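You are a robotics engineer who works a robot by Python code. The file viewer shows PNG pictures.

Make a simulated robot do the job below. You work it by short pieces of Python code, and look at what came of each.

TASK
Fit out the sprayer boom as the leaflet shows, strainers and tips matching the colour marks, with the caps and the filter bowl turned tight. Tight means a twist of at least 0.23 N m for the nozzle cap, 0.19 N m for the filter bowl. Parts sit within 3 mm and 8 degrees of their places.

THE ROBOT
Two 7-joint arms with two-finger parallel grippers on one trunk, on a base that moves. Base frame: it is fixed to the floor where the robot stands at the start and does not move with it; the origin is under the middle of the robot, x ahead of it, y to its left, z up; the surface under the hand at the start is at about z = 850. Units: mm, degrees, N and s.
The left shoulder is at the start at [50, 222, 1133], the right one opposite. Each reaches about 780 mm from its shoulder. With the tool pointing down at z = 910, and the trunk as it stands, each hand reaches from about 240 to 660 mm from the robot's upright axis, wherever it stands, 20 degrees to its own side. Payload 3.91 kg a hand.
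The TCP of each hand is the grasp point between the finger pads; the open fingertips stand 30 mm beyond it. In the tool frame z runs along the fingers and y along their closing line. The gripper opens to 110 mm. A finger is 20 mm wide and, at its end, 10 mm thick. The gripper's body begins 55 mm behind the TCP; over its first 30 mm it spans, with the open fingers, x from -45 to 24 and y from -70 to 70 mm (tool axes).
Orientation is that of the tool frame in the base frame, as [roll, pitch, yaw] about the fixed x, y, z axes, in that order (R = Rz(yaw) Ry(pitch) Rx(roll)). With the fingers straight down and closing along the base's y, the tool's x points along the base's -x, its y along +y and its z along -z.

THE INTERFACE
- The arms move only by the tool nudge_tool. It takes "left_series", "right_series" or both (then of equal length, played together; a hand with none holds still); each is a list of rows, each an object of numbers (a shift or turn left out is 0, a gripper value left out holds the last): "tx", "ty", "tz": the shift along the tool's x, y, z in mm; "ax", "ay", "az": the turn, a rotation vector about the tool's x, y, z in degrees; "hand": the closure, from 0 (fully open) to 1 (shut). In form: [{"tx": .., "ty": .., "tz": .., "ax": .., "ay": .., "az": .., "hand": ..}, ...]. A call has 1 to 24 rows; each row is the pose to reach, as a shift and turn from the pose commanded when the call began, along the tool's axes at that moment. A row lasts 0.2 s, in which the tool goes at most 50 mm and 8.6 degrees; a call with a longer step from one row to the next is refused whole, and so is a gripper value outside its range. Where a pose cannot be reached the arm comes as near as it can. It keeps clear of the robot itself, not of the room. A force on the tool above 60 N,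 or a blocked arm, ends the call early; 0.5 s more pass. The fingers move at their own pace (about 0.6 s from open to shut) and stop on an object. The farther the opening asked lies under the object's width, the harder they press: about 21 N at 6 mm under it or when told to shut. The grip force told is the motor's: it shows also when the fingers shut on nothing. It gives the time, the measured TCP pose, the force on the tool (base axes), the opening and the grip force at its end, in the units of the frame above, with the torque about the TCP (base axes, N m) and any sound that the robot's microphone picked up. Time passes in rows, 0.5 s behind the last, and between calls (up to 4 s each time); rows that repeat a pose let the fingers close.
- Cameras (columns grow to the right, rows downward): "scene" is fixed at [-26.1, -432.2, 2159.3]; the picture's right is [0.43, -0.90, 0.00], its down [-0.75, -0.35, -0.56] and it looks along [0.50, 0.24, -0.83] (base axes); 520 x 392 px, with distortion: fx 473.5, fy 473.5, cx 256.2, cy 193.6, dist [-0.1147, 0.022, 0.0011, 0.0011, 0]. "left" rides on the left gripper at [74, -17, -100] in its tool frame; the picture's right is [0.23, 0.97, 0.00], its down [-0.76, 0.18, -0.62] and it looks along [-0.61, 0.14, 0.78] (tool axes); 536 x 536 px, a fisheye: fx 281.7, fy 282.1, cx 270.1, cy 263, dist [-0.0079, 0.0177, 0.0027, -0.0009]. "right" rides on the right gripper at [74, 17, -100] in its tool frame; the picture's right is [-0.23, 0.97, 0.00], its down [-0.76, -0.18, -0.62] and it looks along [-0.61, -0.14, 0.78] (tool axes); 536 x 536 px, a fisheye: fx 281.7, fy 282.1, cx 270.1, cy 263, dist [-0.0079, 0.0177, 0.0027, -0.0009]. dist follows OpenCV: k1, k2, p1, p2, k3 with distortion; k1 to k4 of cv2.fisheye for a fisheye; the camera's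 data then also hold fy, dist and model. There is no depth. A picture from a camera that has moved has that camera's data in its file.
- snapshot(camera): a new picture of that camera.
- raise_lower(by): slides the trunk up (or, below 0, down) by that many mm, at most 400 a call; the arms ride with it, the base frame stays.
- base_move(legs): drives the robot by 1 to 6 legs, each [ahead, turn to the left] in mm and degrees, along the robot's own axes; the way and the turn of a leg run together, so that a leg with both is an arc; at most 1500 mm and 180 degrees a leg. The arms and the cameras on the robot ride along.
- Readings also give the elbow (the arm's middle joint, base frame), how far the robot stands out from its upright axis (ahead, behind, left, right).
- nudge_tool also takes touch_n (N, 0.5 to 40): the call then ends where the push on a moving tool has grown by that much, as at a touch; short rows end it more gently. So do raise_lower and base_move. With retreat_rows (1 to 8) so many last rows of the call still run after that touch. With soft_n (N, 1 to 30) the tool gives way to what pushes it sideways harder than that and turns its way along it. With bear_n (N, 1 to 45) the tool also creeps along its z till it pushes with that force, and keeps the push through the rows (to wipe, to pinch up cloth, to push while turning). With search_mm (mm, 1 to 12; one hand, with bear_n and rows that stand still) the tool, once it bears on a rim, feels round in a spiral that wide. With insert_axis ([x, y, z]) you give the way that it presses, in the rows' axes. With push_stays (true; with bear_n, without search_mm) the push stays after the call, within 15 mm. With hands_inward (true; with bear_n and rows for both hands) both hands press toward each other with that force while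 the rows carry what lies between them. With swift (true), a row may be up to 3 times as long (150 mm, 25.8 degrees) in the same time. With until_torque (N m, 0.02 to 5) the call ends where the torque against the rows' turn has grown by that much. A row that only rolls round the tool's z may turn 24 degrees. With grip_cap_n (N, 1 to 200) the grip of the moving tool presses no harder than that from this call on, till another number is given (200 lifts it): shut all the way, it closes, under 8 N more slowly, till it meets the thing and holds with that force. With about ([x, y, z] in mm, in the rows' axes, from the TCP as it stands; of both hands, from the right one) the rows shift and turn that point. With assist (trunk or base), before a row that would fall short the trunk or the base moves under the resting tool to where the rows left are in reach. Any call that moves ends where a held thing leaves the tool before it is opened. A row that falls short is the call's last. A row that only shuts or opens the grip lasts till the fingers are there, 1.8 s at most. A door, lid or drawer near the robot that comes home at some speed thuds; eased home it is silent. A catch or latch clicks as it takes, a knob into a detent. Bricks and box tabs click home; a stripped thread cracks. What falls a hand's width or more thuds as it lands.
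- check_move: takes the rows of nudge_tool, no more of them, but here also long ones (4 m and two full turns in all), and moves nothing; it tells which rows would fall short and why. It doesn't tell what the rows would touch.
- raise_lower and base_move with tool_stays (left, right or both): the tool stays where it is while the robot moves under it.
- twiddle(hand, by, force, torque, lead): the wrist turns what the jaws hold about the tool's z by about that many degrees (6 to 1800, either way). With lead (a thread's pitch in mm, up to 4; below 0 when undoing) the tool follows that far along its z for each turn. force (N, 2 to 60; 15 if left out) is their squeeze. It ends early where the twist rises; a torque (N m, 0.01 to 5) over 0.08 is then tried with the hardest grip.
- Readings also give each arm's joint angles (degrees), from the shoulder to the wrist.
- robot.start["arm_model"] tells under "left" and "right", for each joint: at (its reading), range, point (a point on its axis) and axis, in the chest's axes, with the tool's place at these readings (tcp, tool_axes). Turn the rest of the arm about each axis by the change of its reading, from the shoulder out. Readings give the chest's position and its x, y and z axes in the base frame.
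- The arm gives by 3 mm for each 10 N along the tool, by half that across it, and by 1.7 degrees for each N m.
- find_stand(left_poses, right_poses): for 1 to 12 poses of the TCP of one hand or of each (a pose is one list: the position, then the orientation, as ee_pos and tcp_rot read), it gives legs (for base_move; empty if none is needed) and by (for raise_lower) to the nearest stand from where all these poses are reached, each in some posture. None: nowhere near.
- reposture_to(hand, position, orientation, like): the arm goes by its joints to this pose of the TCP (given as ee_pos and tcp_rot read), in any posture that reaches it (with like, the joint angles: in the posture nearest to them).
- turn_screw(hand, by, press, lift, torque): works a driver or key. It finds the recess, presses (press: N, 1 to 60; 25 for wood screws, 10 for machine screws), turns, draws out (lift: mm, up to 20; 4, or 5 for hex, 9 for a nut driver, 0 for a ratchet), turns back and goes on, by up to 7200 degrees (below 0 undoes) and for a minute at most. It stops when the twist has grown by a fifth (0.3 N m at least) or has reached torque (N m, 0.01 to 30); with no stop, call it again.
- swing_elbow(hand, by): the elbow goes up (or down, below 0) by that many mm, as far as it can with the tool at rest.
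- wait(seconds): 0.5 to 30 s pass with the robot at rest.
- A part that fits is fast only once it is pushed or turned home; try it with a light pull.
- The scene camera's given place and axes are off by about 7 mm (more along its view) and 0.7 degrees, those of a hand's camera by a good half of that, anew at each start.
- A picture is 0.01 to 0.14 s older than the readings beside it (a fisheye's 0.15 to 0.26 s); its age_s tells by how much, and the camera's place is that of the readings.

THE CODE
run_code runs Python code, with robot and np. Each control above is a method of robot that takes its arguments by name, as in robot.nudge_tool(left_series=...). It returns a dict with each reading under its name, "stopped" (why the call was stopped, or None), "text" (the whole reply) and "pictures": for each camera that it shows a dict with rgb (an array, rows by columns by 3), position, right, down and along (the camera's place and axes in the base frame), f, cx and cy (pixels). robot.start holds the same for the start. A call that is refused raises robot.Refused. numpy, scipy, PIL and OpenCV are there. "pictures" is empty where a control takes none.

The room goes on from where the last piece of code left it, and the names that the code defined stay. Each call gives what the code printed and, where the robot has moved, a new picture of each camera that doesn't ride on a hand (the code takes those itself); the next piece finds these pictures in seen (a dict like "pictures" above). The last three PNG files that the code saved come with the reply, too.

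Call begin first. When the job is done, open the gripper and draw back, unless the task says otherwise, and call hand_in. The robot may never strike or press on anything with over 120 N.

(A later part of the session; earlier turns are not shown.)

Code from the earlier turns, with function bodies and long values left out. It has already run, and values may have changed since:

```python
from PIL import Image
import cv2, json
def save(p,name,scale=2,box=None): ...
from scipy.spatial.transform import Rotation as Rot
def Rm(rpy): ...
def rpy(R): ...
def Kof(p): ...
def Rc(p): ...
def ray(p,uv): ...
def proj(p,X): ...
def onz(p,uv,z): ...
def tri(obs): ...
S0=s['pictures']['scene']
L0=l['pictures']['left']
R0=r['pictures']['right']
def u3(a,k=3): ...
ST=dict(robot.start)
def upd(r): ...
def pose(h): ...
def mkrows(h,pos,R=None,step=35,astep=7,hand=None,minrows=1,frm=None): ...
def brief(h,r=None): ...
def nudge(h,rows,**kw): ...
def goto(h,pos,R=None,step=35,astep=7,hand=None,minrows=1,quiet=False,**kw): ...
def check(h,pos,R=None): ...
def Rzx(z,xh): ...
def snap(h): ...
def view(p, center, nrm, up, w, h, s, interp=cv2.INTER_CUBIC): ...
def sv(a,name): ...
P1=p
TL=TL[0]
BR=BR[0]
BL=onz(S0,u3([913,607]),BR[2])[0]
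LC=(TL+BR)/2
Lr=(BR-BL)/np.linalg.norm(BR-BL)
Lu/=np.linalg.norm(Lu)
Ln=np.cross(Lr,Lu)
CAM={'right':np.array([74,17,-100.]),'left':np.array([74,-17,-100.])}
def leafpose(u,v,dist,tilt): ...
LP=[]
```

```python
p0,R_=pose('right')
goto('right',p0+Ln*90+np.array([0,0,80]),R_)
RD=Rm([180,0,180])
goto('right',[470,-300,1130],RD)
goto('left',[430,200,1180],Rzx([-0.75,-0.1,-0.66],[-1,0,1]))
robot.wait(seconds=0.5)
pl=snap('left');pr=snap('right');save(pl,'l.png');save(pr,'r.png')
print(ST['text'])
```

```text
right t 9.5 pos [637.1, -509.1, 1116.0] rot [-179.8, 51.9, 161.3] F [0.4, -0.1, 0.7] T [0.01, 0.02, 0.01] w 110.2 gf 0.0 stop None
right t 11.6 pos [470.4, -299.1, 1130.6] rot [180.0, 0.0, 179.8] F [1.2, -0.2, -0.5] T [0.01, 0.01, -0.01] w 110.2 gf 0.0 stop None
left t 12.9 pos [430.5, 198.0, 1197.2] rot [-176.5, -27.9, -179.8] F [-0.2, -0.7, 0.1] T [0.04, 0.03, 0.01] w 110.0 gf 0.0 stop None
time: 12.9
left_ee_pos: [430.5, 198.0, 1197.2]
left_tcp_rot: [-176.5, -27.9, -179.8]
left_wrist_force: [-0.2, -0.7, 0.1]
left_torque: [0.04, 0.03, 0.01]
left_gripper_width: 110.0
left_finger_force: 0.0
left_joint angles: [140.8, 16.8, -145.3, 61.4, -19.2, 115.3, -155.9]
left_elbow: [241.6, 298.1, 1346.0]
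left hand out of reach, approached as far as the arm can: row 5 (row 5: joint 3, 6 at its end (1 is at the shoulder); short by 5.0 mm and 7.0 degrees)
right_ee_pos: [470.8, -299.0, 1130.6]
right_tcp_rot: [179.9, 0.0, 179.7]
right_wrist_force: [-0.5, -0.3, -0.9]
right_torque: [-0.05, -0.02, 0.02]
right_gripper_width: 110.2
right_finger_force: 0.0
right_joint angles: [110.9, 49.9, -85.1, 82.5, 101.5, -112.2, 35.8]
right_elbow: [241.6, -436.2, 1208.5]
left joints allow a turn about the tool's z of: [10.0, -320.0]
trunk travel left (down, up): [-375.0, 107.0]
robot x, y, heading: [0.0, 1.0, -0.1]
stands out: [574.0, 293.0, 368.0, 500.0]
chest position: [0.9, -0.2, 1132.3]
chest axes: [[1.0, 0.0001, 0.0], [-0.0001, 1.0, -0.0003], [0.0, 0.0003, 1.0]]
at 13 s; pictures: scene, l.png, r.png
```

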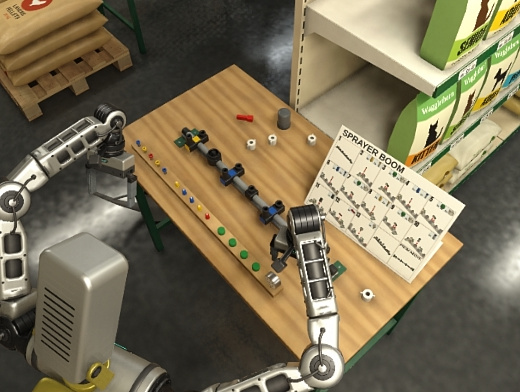

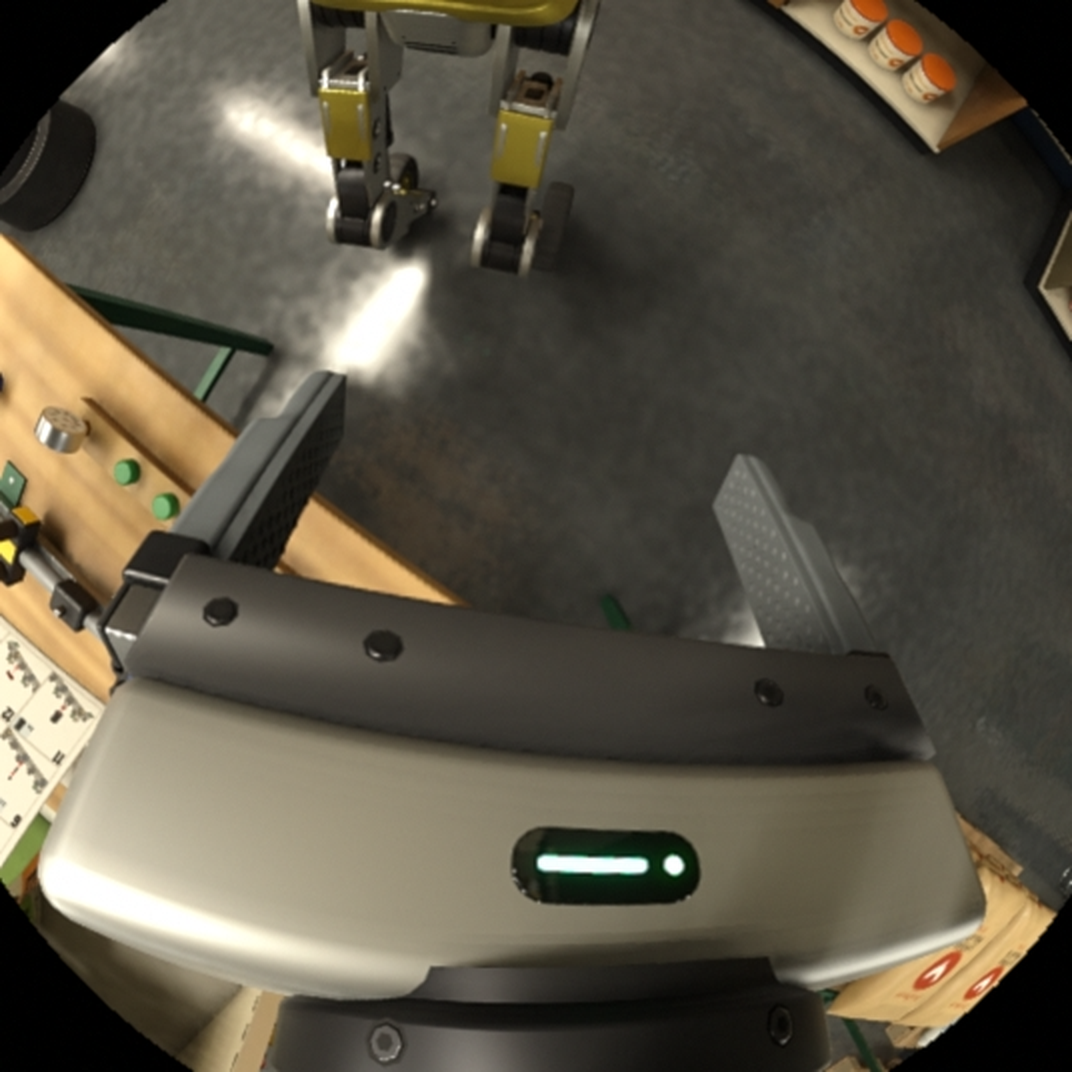

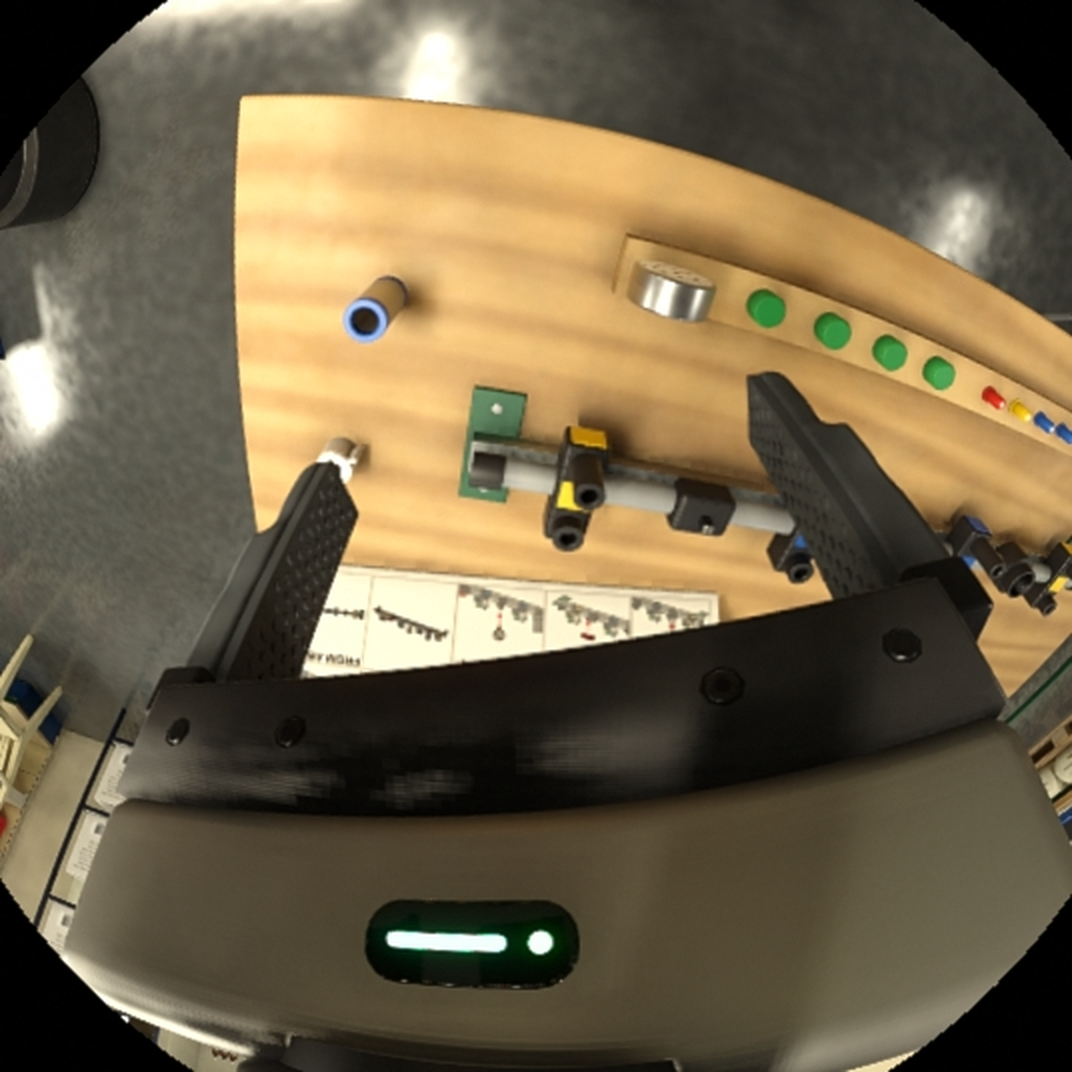

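```python
for z in (600,700,800,850): print('hip',z,onz(pl,u3([460,25],2),z))
for z in (300,400,500): print('knee',z,onz(pl,u3([[360,245],[505,272]],2),z))
print('wheel',onz(pl,u3([555,235],2),100))
print('bolt',tri([(pr,u3([497,409],2)),(R0,u3([311,421],2)),(L0,u3([29,324],2)),(pl,u3([11,480],2))]))
print('corner',tri([(pr,u3([241,97],2)),(R0,u3([70,134],2)),(S0,u3([970,1152]))]))
print('rack corner',tri([(pr,u3([627,236],2)),(R0,u3([407,232],2)),(L0,u3([85,234],2))]))
print('edge',onz(L0,u3([[45,122],[400,320],[730,548]],2),840))
print('stub4',tri([(pr,u3([589,494],2)),(R0,u3([369,509],2)),(S0,u3([930,758]))]))
print('port4',tri([(pr,u3([567,538],2)),(R0,u3([377,551],2)),(S0,u3([974,736]))]))
print('stub1',onz(S0,u3([566,409]),915),onz(S0,u3([930,758]),915))
```

```text
hip 600 [[-159.2  -29.3  600. ]]
hip 700 [[-79.77   0.8  700.  ]]
hip 800 [[ -0.33  30.9  800.  ]]
hip 850 [[ 39.39  45.96 850.  ]]
knee 300 [[ 142.65 -165.56  300.  ]
 [ 143.64  114.55  300.  ]]
knee 400 [[ 169.14 -130.95  400.  ]
 [ 170.03  121.7   400.  ]]
knee 500 [[195.63 -96.35 500.  ]
 [196.42 128.85 500.  ]]
wheel [[-21.16 185.57 100.  ]]
bolt (array([ 573.82, -356.78,  850.26]), [array([-0.5,  0.2]), array([1.2, 0.2]), array([ 0.1, -0.7]), array([-0.5,  0.2])])
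corner (array([ 291.41, -470.85,  835.36]), [array([-2.8,  2.7]), array([-0.1,  3.1]), array([-3.3,  1.2])])
rack corner (array([ 465.64, -239.11,  863.82]), [array([0.7, 1. ]), array([0.2, 1.7]), array([-0. , -1.9])])
edge [[ 357.04 -314.19  840.  ]
 [ 533.35   90.9   840.  ]
 [ 714.82  491.71  840.  ]]
stub4 (array([ 608.  , -302.19,  928.98]), [array([-3. , -1.3]), array([-0.4, -1.5]), array([-0.6, -1.9])])
port4 (array([ 665.2 , -328.89,  898.81]), [array([-3.4, -1.3]), array([-0.2, -1. ]), array([-0.9, -2. ])])
stub1 [[847.94 241.36 915.  ]] [[ 610.26 -304.64  915.  ]]
at 13 s; pictures: none, as the robot has not moved
```

```python
goto('left',[430,230,1130],RD)
goto('right',[430,-250,1130],RD)
r=upd(robot.base_move(legs=[[0,22.8],[355,0],[0,-46.6]]))
print(r['text'])
```

```text
left t 14.9 pos [432.2, 231.0, 1128.8] rot [179.8, 0.0, -179.7] F [-0.2, 0.2, 1.4] T [0.01, 0.0, -0.03] w 110.0 gf 0.0 stop None
right t 15.7 pos [429.1, -248.2, 1130.2] rot [179.9, 0.1, -179.8] F [-0.2, 0.1, -0.3] T [0.04, 0.0, -0.01] w 110.2 gf 0.0 stop None
time: 21.4
left_ee_pos: [814.7, 183.1, 1129.0]
left_tcp_rot: [179.9, -0.1, 156.9]
left_wrist_force: [0.0, 0.1, 0.7]
left_torque: [0.02, -0.01, 0.0]
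left_gripper_width: 110.0
left_finger_force: 0.0
left_joint angles: [145.4, 39.4, -132.3, 95.2, -50.7, 87.1, -141.0]
left_elbow: [666.0, 427.2, 1322.7]
right_ee_pos: [624.6, -258.3, 1130.7]
right_tcp_rot: [179.8, 0.0, 157.0]
right_wrist_force: [-0.6, -0.1, -0.8]
right_torque: [0.02, 0.01, 0.01]
right_gripper_width: 110.2
right_finger_force: 0.2
right_joint angles: [117.5, 50.7, -91.8, 95.8, 110.0, -107.2, 47.7]
right_elbow: [365.8, -353.4, 1229.3]
trunk travel left (down, up): [-376.0, 107.0]
robot x, y, heading: [326.6, 141.0, -23.3]
stands out: [479.0, 293.0, 475.0, 503.0]
chest position: [327.5, 139.7, 1134.5]
chest axes: [[0.9187, -0.3949, 0.0], [0.3949, 0.9187, -0.0002], [0.0, 0.0001, 1.0]]
at 21 s; pictures: scene
```

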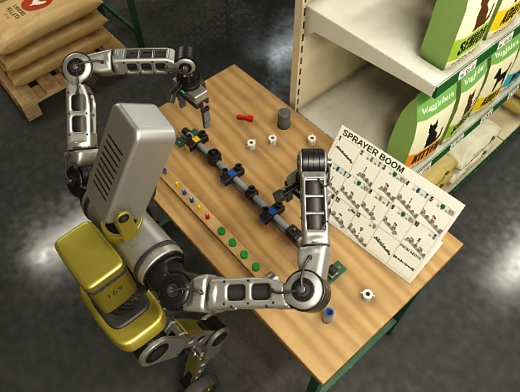

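```python
HD=-23.8
RT=Rot.from_euler('z',HD,degrees=True).as_matrix()
def W(f,g=None,z=None):
    v=np.array(f if g is None else [f,g,z],float); return v@RT.T
def T(x): return np.array(x,float)@RT
def Rd(yaw=0,pitch=0,roll=0):
    # tool down; yaw about world z (left positive) from the table heading; pitch>0: fingers lean forward; roll>0: fingers lean to the left
    return RT@Rot.from_euler('z',yaw,degrees=True).as_matrix()@Rot.from_euler('y',-pitch,degrees=True).as_matrix()@Rot.from_euler('x',roll,degrees=True).as_matrix()@Rm([180,0,180])
PICS=[]
def look(h,settle=True):
    if settle: upd(robot.wait(seconds=0.5))
    p=snap(h); p['hand']=h; p['tcp'],p['R']=pose(h); p['t']=ST['time']; p['pos0']=p['position'].copy(); p['Rc0']=Rc(p); p['id']=len(PICS); p['w']=ST[h+'_gripper_width']
    PICS.append(p); return p
def both(pl_,Rl,pr_,Rr,step=35,astep=7):
    for it in range(4):
        a=mkrows('left',pl_,Rl,step,astep);b=mkrows('right',pr_,Rr,step,astep);n=max(len(a),len(b))
        a=mkrows('left',pl_,Rl,step,astep,minrows=n);b=mkrows('right',pr_,Rr,step,astep,minrows=n)
        r=upd(robot.nudge_tool(left_series=a[:24],right_series=b[:24]))
        if n<=24 or r['stopped']: break
    if 'out of reach' in r['text'] or r['stopped']: print([l for l in r['text'].split('\n') if 'reach' in l],r['stopped'])
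    return r
def tb(h):
    p,R=pose(h); e=Rot.from_matrix(RT.T@R@Rm([180,0,180]).T).as_euler('xyz',degrees=True)
    print(h,'t',ST['time'],'T',T(p),'yaw/pitch/roll',np.array([e[2],-e[1],e[0]]),'F',T(ST[h+'_wrist_force']),'Tq',T(ST[h+'_torque']),'w',ST[h+'_gripper_width'],'gf',ST[h+'_finger_force'],'stop',ST['stopped'])
brief=lambda h,r=None: tb(h)
r=upd(robot.raise_lower(by=60))
both(W(640,500,1020),Rd(),W(640,150,1020),Rd())
tb('left');tb('right')
a=look('left');b=look('right');save(a,'l.png');save(b,'r.png')
print(ST['text'])
```

```text
left t 24.5 T [ 639.81  498.59 1022.  ] yaw/pitch/roll [ 0.2 -0.1  0.2] F [0.93 0.63 0.9 ] Tq [-0.02  0.   -0.01] w 110.0 gf 0.1 stop None
right t 24.5 T [ 638.5  150.9 1021.9] yaw/pitch/roll [ 0.3 -0.   0. ] F [-0.17  0.14  0.3 ] Tq [ 0.02 -0.02 -0.02] w 110.2 gf 0.0 stop None
time: 25.5
left_ee_pos: [787.6, 198.5, 1021.6]
left_tcp_rot: [179.8, -0.1, 156.4]
left_wrist_force: [-0.6, -0.7, -0.4]
left_mean force: [0.02, -0.23, 0.21]
left_torque: [-0.01, 0.02, 0.0]
left_gripper_width: 110.0
left_finger_force: 0.0
left_joint angles: [120.5, 53.6, -123.5, 114.8, -77.2, 75.7, -126.0]
left_elbow: [705.3, 468.8, 1275.4]
right_ee_pos: [645.0, -119.7, 1022.1]
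right_tcp_rot: [180.0, 0.0, 156.5]
right_wrist_force: [0.1, 0.2, -0.1]
right_mean force: [0.32, 0.23, -0.11]
right_torque: [0.0, -0.02, 0.0]
right_gripper_width: 110.2
right_finger_force: 0.0
right_joint angles: [101.5, 36.3, -99.6, 111.5, 97.7, -84.1, 74.3]
right_elbow: [449.3, -330.8, 1242.5]
trunk travel left (down, up): [-436.0, 47.0]
robot x, y, heading: [326.6, 141.0, -23.3]
stands out: [446.0, 293.0, 523.0, 445.0]
chest position: [328.2, 139.2, 1192.0]
chest axes: [[0.9186, -0.3952, 0.0], [0.3952, 0.9186, 0.0], [0.0, 0.0, 1.0]]
at 25 s; pictures: scene, l.png, r.png
```

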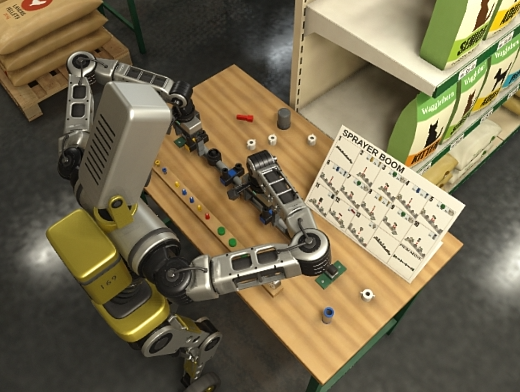

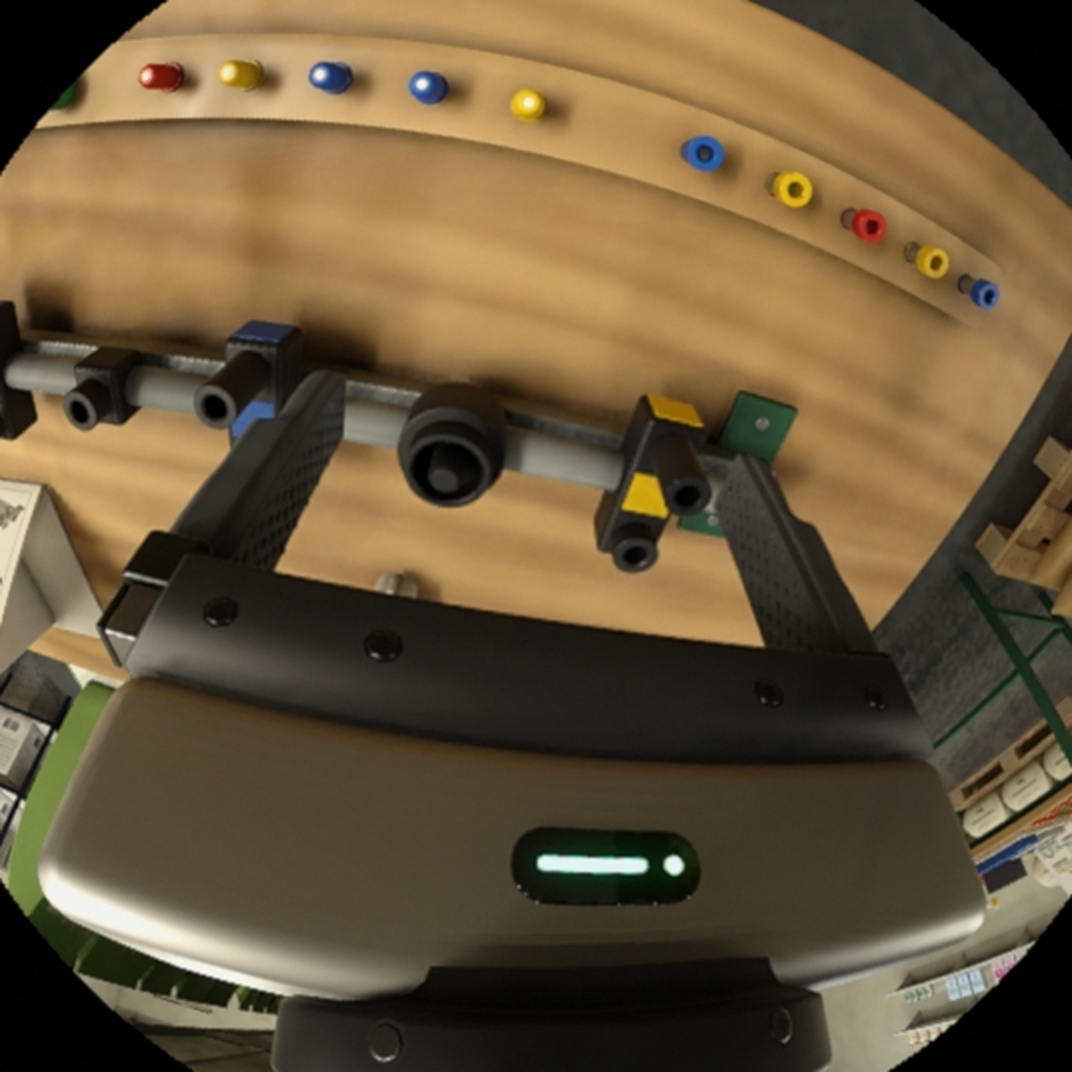

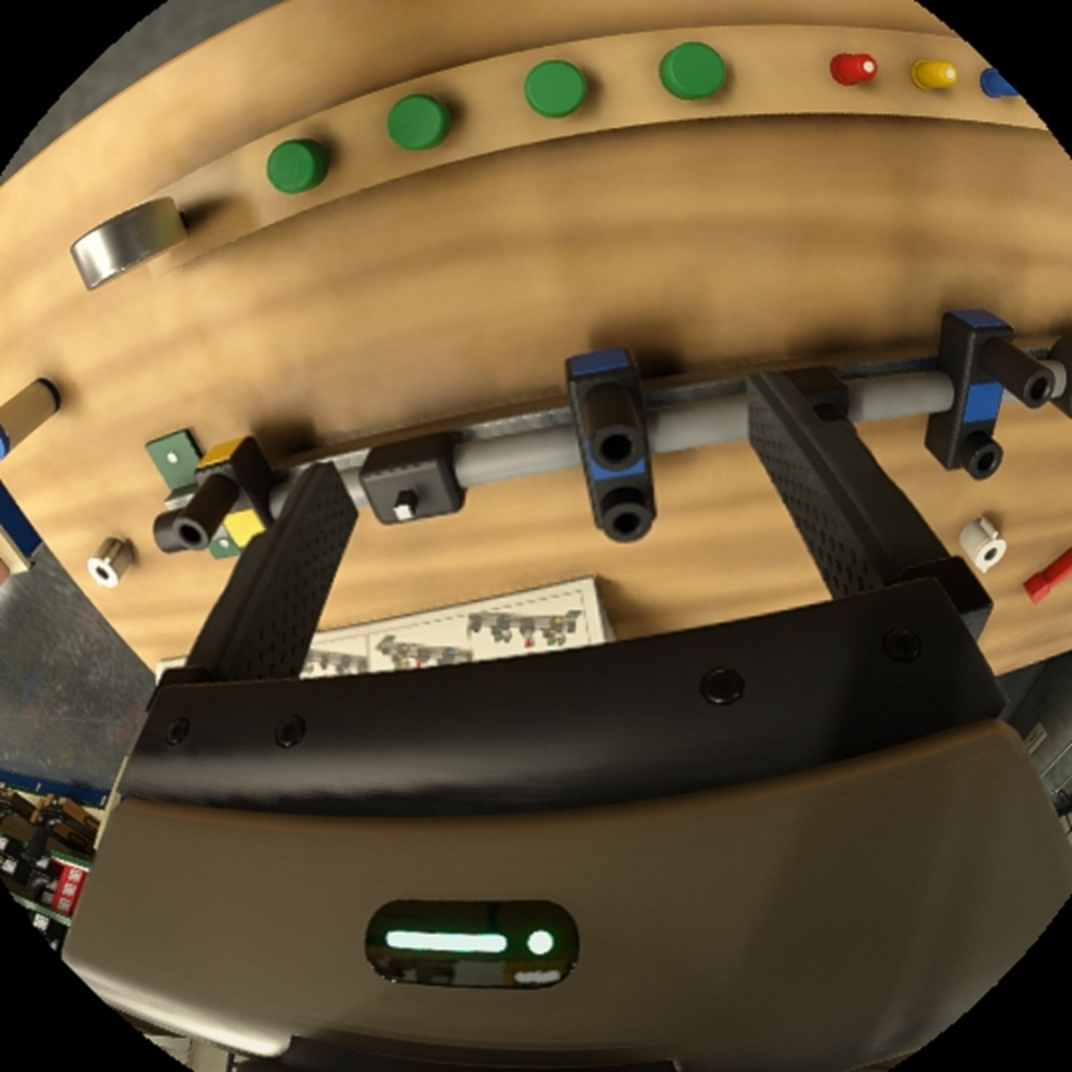

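```python
seq=[((600,540,1000,0,0,0),(600,60,1020,0,0,0)),
((600,470,1000,30,0,0),(600,100,1020,35,0,0)),
((620,480,1040,70,0,0),(620,60,1040,75,0,0)),
((640,560,1040,-35,0,0),(640,160,1040,-35,0,0)),
((600,560,1050,-30,0,20),(600,170,1050,-70,0,0)),
((620,520,1010,0,20,0),(620,130,1020,0,20,0)),
((700,480,1080,0,-15,0),(700,100,1080,0,-15,0)),
((620,590,1020,0,10,-30),(620,0,1030,0,10,30)),
((680,450,1000,0,0,0),(680,60,1000,0,0,0)),
]
for a,b in seq:
    both(W(a[:3]),Rd(*a[3:]),W(b[:3]),Rd(*b[3:]))
    look('left');look('right',False)
    print(T(PICS[-2]['tcp']),T(PICS[-1]['tcp']))
def sheet(ps,name,cols=3,sc=1.0,box=(0,0,536,350)):
    ims=[np.array(Image.fromarray(p['rgb']).crop(box).resize((int((box[2]-box[0])*sc),int((box[3]-box[1])*sc)),Image.LANCZOS)) for p in ps]
    for im,p in zip(ims,ps): cv2.putText(im,str(p['id']),(5,20),0,0.7,(255,255,255),2)
    grid(ims,name,cols)
def grid(ims,name,cols=3):
    ims=list(ims)
    while len(ims)%cols: ims.append(np.zeros_like(ims[0]))
    sv(np.vstack([np.hstack(ims[i:i+cols]) for i in range(0,len(ims),cols)]),name)
sheet(PICS[2::2],'l.png');sheet(PICS[3::2],'r.png')
```

```text
[599.11 542.28 998.2 ] [ 601.14   60.42 1020.  ]
[ 602.05  468.71 1001.5 ] [ 599.    99.7 1020.9]
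[ 619.59  480.49 1039.8 ] [ 620.72   59.88 1039.7 ]
[ 639.31  558.7  1039.6 ] [ 640.    159.65 1039.2 ]
[ 601.23  560.27 1049.7 ] [ 599.71  170.95 1050.7 ]
[ 619.99  520.23 1010.5 ] [ 621.51  128.21 1019.5 ]
[ 699.07  480.68 1079.2 ] [ 699.66   99.72 1078.9 ]
[ 620.82  590.44 1021.3 ] [ 619.18    1.93 1031.5 ]
[ 678.63  448.72 1000.6 ] [ 680.02   58.49 1000.9 ]
at 47 s; pictures: scene, l.png, r.png
```

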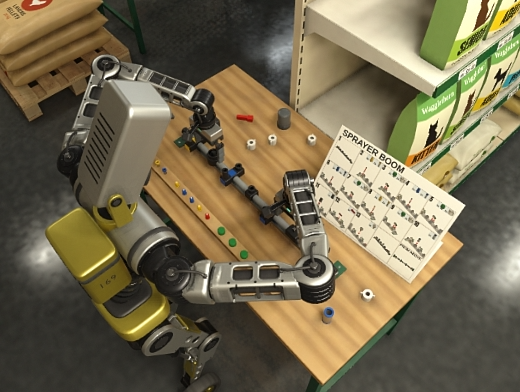

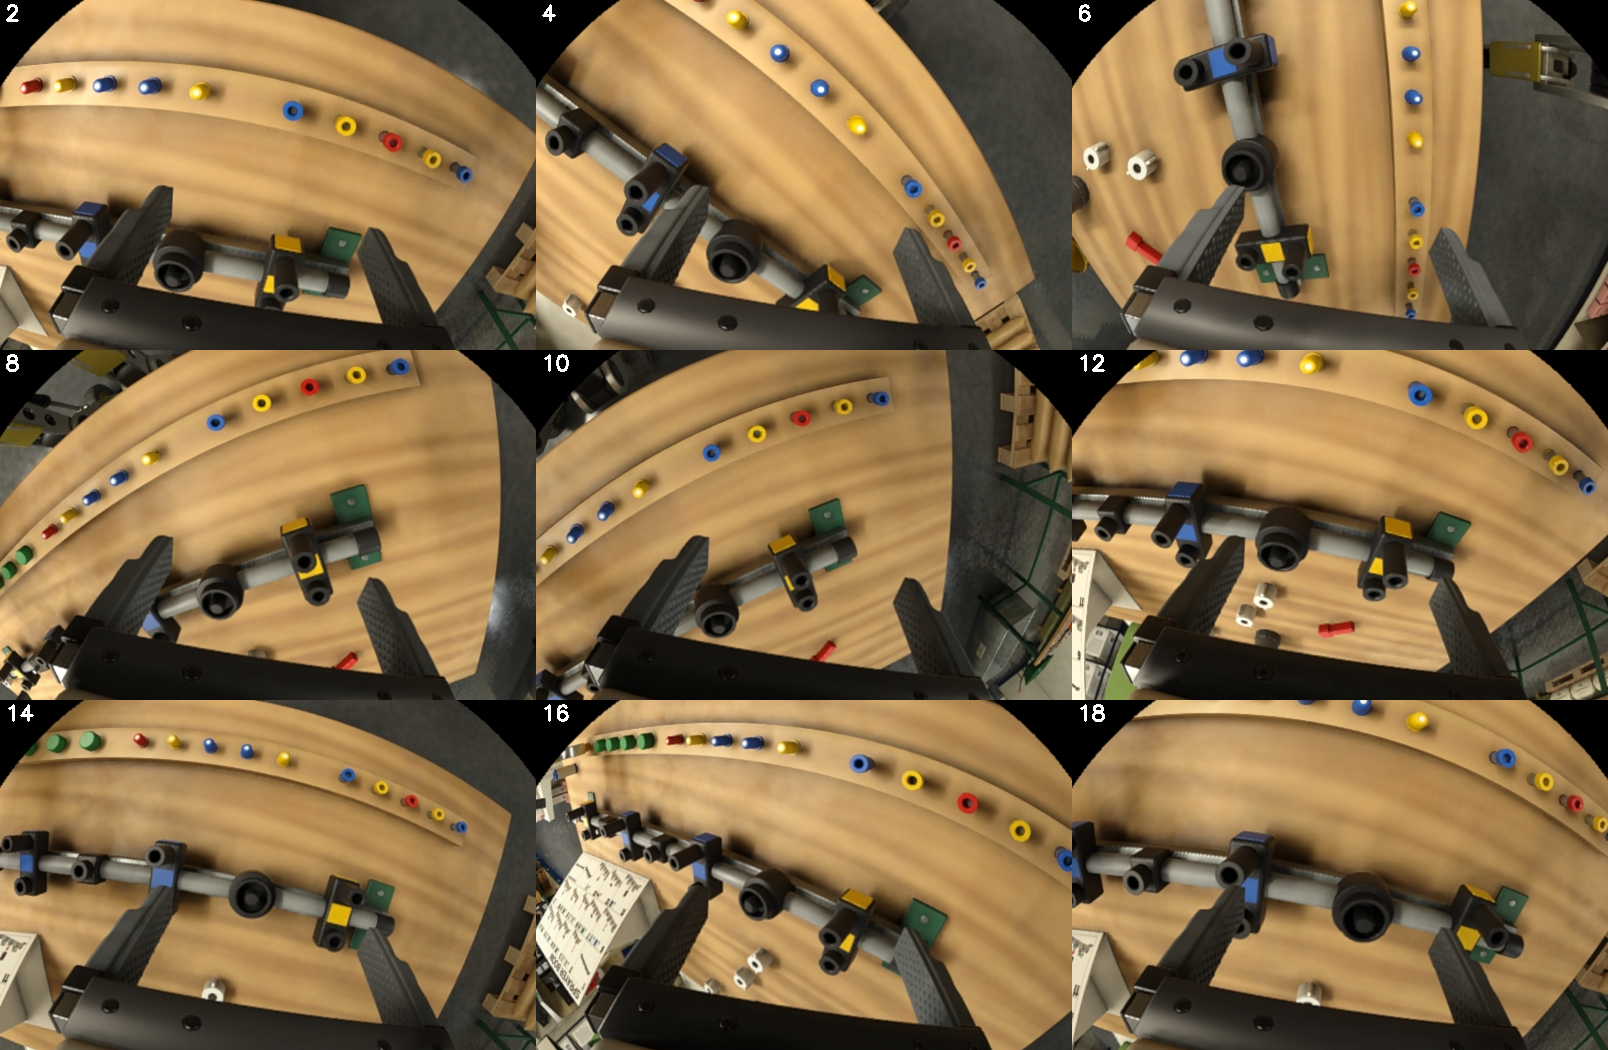

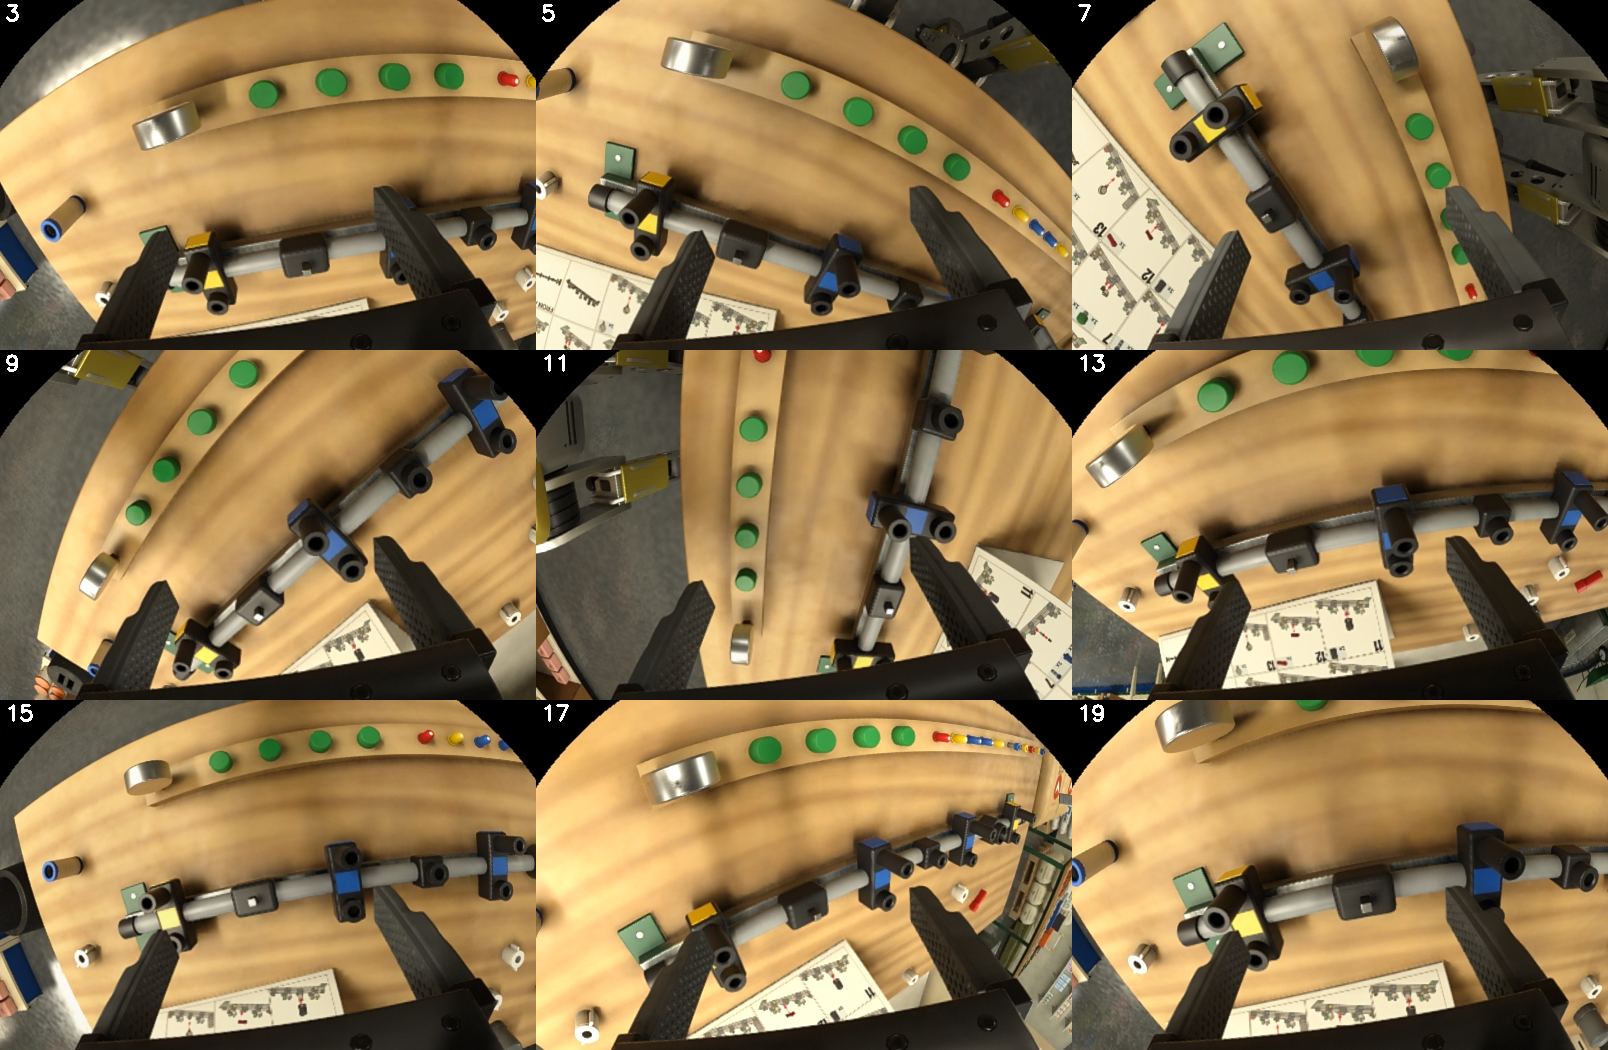

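```python
def sh(i,x,y):
    k=(i-2)//2; return (PICS[i],np.array([x-536*(k%3),y-350*(k//3)],float))
def p2(i,x,y): return (PICS[i],u3([x,y],2))
clk={'N1':[p2(0,688,495),sh(6,1291,270),sh(14,357,898),sh(16,829,938)],
'P1':[p2(0,634,552),sh(6,1246,260),sh(14,333,941),sh(16,829,966)],
'N2':[p2(0,215,404),sh(6,1237,50),sh(14,156,856),p2(1,1039,384)],
'P2':[sh(6,1186,72),p2(1,984,459),sh(12,1186,558),sh(9,505,441)],
'GP':[p2(0,81,410),sh(14,84,871),sh(9,420,480),sh(11,952,421)],
'N3':[p2(1,617,447),sh(9,316,543),sh(11,898,529),sh(15,351,859)],
'P3':[p2(1,627,521),sh(9,352,568),sh(11,944,532),sh(15,353,911)],
'N4':[p2(1,192,532),sh(7,1215,115),sh(15,148,903),sh(19,1217,921)],
'P4':[sh(7,1181,147),sh(5,640,251),sh(19,1256,959)],
'BL':[p2(0,762,423),sh(6,1316,268),sh(14,377,893),sh(16,925,919)],
'BR':[p2(1,172,458),sh(7,1224,45),sh(15,135,894),sh(19,1191,886)],
'S1':[p2(0,985,294),sh(6,1410,314),sh(8,401,367)],
'S2':[p2(0,933,262),sh(6,1413,295),sh(8,356,375)],
'S3':[p2(0,870,226),sh(6,1414,269),sh(8,309,387)],
'S4':[p2(0,793,189),sh(6,1416,242),sh(8,261,403)],
'S5':[p2(0,705,154),sh(6,1417,209),sh(8,215,423)],
'T1':[p2(0,528,103),sh(6,1416,141),sh(8,148,458),sh(16,782,747)],
'T2':[p2(0,426,86),sh(6,1415,98),sh(8,116,479),sh(16,745,743)],
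'T3':[p2(0,320,75),sh(6,1414,53),sh(8,88,498),sh(16,716,741)],
'T4':[p2(0,228,73),sh(6,1411,8),p2(1,950,73)],
'T5':[p2(0,148,76),p2(1,868,67),sh(15,430,735)],
'G1':[p2(1,697,70),sh(3,452,76),sh(11,753,429),sh(15,370,736)],
'G2':[p2(1,555,88),sh(3,396,76),sh(11,749,486),sh(15,321,741)],
'G3':[p2(1,416,122),sh(3,332,82),sh(11,746,536),sh(15,270,748)],
'G4':[p2(1,293,167),sh(3,263,94),sh(11,746,581),sh(15,220,761)],
'V':[p2(1,403,512),sh(7,1268,214),sh(11,890,607),sh(19,1374,903)],
}
FE={}
for k,o in clk.items():
    X,e=tri(o);FE[k]=X;print(k,T(X),np.abs(e).max())
def top(p,X,w=40,s=6):
    return view(p,X,[0,0,1],W(1,0,0),w,w,s)
ims=[]
for k in ['N1','P1','S4','T1']:
    for i in (0,2,6,8,12,14): ims.append(top(PICS[i],FE[k]))
for k in ['N4','G3']:
    for i in (1,3,5,7,13,15): ims.append(top(PICS[i],FE[k]))
grid(ims,'a.png',6)
```

```text
N1 [680.39 571.33 935.37] 1.2
P1 [735.66 570.53 910.42] 1.3
N2 [678.09 375.83 938.78] 2.0
P2 [734.57 375.47 912.94] 2.1
GP [708.89 276.63 912.33] 3.1
N3 [676.71 173.77 938.81] 1.6
P3 [732.7  173.22 914.16] 2.3
N4 [673.83 -27.97 940.17] 1.4
P4 [730.2  -28.56 915.77] 1.2
BL [673.88 635.73 851.87] 2.5
BR [662.53 -89.29 861.93] 1.5
S1 [550.24 717.92 878.85] 0.8
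S2 [550.1  671.49 885.46] 1.2
S3 [549.62 630.41 882.53] 1.4
S4 [549.57 587.48 885.66] 1.3
S5 [549.74 545.65 886.5 ] 1.4
T1 [549.05 473.91 884.35] 1.7
T2 [549.   433.32 885.53] 2.2
T3 [547.96 391.24 884.57] 2.1
T4 [547.31 351.47 890.96] 3.2
T5 [546.36 309.54 890.05] 3.3
G1 [544.09 236.06 885.53] 1.5
G2 [543.3  180.52 884.02] 1.8
G3 [542.09 125.39 883.48] 2.4
G4 [541.82  69.27 882.35] 2.0
V [703.68  73.64 911.91] 7.7
at 47 s; pictures: a.png
```

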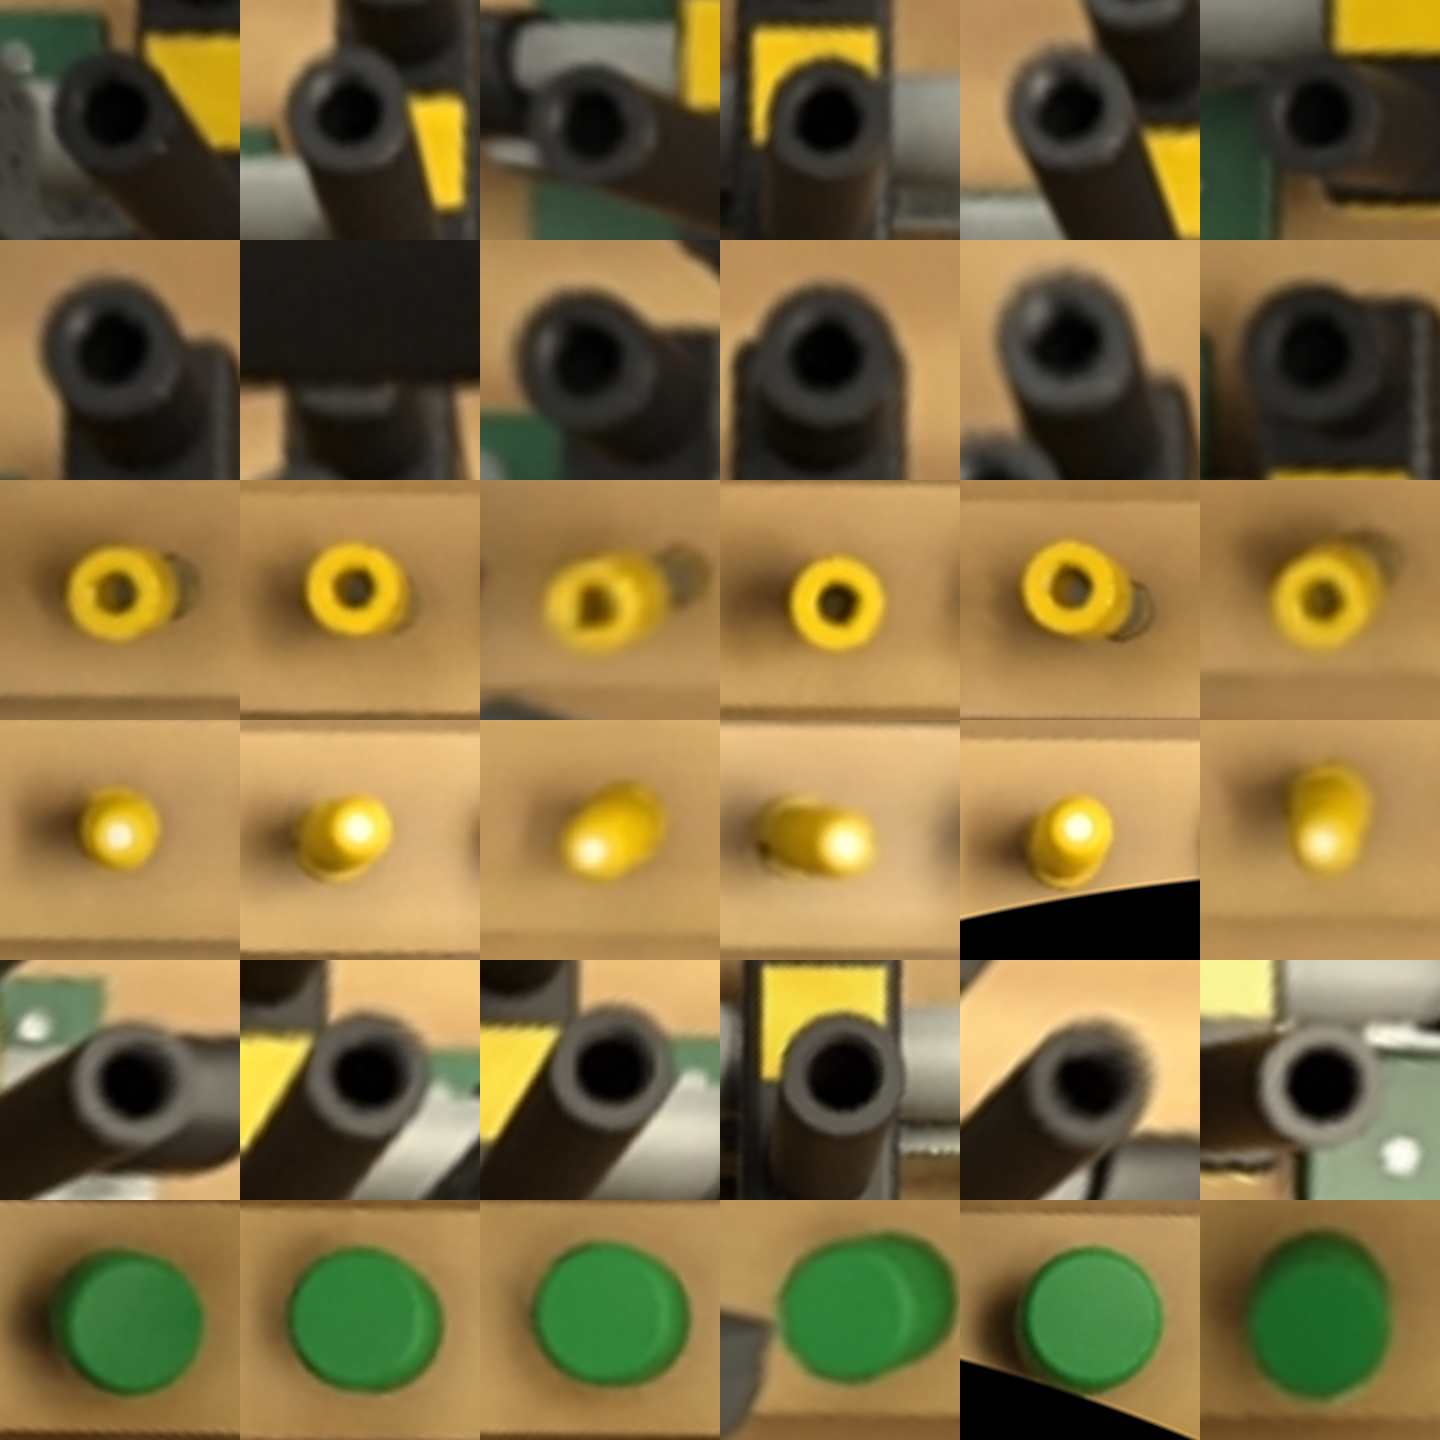

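```python
from scipy import ndimage as ndi, optimize as opt
ef,eg=W(1,0,0),W(0,1,0)
def circ(p,X,rads,srch=3.5,s=6,cap=0.25,arc=None):
    # rads: list of (radius, sign, weight); sign +1: brighter outside, -1: brighter inside, 0: any colour edge
    w=2*(max(r[0] for r in rads)+srch+3); im=top(p,X,w,s).astype(np.float32); H=im.shape[0]
    L=np.sqrt(im+4)/4; L=ndi.gaussian_filter(L,(1.2,1.2,0))
    gy,gx=np.gradient(L,axis=(0,1)); gx*=s; gy*=s
    ang=np.linspace(0,2*np.pi,72,endpoint=False); ca,sa=np.cos(ang),np.sin(ang)
    def score(cx,cy):
        tot=0
        for r,sg,wt in rads:
            xs=(cx[...,None]+r*s*ca).astype(np.float32).reshape(-1,72); ys=(cy[...,None]+r*s*sa).astype(np.float32).reshape(-1,72)
            g=cv2.remap(gx,xs,ys,cv2.INTER_LINEAR)*ca[:,None]+cv2.remap(gy,xs,ys,cv2.INTER_LINEAR)*sa[:,None]
            v=np.sqrt((g**2).mean(-1)) if sg==0 else sg*g.mean(-1)
            tot=tot+wt*(np.sign(v)*np.sqrt(np.abs(v)/cap+0.05)).mean(-1).reshape(cx.shape)
        return tot/sum(r[2] for r in rads)
    o=np.arange(-srch*s,srch*s+.1,1.0); cx,cy=np.meshgrid(H/2+o,H/2+o); sc=score(cx,cy)
    j=np.unravel_index(np.argmax(sc),sc.shape); o2=np.arange(-1,1.01,0.25); cx,cy=np.meshgrid(cx[j]+o2,cy[j]+o2); sc2=score(cx,cy); j=np.unravel_index(np.argmax(sc2),sc2.shape)
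    c=(cx[j],cy[j]); Xn=np.array(X)-eg*(c[0]-H/2)/s-ef*(c[1]-H/2)/s
    vis=im.astype(np.uint8).copy()
    for r in rads: cv2.circle(vis,(int(c[0]*16),int(c[1]*16)),int(r[0]*s*16),(255,0,255),1,cv2.LINE_AA,4)
    return Xn,sc2[j],cv2.resize(vis,(120,120))
def spot(p,X,rad=3.5,s=6):
    im=top(p,X,4*rad,s).astype(float); H=im.shape[0]; b=im.min(-1)
    yy,xx=np.mgrid[:H,:H]; m=np.hypot(xx-H/2,yy-H/2)<rad*s*1.5
    bs=ndi.gaussian_filter(b,3); j=np.unravel_index(np.argmax(bs*m),b.shape); m=np.hypot(xx-j[1],yy-j[0])<rad*s
    thr=(bs[j]+np.percentile(b[m],20))/2; wt=np.clip(b-thr,0,None)*m; c=((wt*xx).sum()/wt.sum(),(wt*yy).sum()/wt.sum())
    vis=im.astype(np.uint8).copy(); cv2.circle(vis,(int(c[0]*16),int(c[1]*16)),int(2*s*16),(255,0,255),1,cv2.LINE_AA,4)
    return np.array(X)-eg*(c[0]-H/2)/s-ef*(c[1]-H/2)/s,(bs[j]-np.percentile(b[m],20))/100,cv2.resize(vis,(120,120))
RAD={'N':[(9.8,0,1),(5.8,1,.6)],'P':[(11.3,0,1),(6,1,.6)],'S':[(7.8,0,1),(3.4,1,.5)],'G':[(11.8,0,1)]}
def detect(p,k,X=None,**kw):
    X=FE[k] if X is None else X
    if k[0] in 'TB': return spot(p,X)
    return circ(p,X,RAD['P' if k=='GP' else k[0]],**kw)
# mask of the open gripper in each camera
def gmask(h):
    m=np.zeros((536,536),np.uint8)
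    if h=='left': poly=[(0,560),(125,545),(170,520),(250,415),(315,365),(350,370),(350,440),(280,565),(720,635),(735,600),(708,500),(738,450),(770,460),(830,530),(885,645),(1072,700),(1072,1072),(0,1072)]
    else: poly=[(0,700),(160,665),(245,535),(305,458),(338,460),(362,510),(310,670),(825,592),(745,440),(745,370),(785,368),(855,420),(945,555),(1072,580),(1072,1072),(0,1072)]
    cv2.fillPoly(m,[np.array(poly)//2],1); yy,xx=np.mgrid[:536,:536]; m[np.hypot(xx-268,yy-268)>318]=1; m[:2]=1;m[:,:2]=1;m[:,-2:]=1
    return ndi.distance_transform_edt(m==0)
GM={h:gmask(h) for h in('left','right')}
def visible(p,X,r=11,maxang=50,maxd=380):
    uv=proj(p,X)[0]; d=X-p['position']; dist=np.linalg.norm(d)
    if not(0<=uv[0]<535 and 0<=uv[1]<535) or dist>maxd or np.degrees(np.arccos(-d[2]/dist))>maxang: return False
    return GM[p['hand']][int(uv[1]),int(uv[0])]>r/dist*290
OBS=[];ims=[]
for p in PICS:
    for k in FE:
        if k=='V' or k[0]=='G' and k!='GP' and False: continue
        if visible(p,FE[k]):
            Xn,sc,vis=detect(p,k); OBS.append((p['id'],k,proj(p,Xn)[0],sc))
            cv2.putText(vis,f"{p['id']}{k} {sc:.2f}",(2,12),0,0.4,(255,255,255),1); ims.append(vis)
print(len(OBS))
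order=sorted(range(len(OBS)),key=lambda i:OBS[i][1])
grid([ims[i] for i in order[:130]],'a.png',13);grid([ims[i] for i in order[130:]],'b.png',13)
```

```text
171
at 47 s; pictures: a.png, b.png
```

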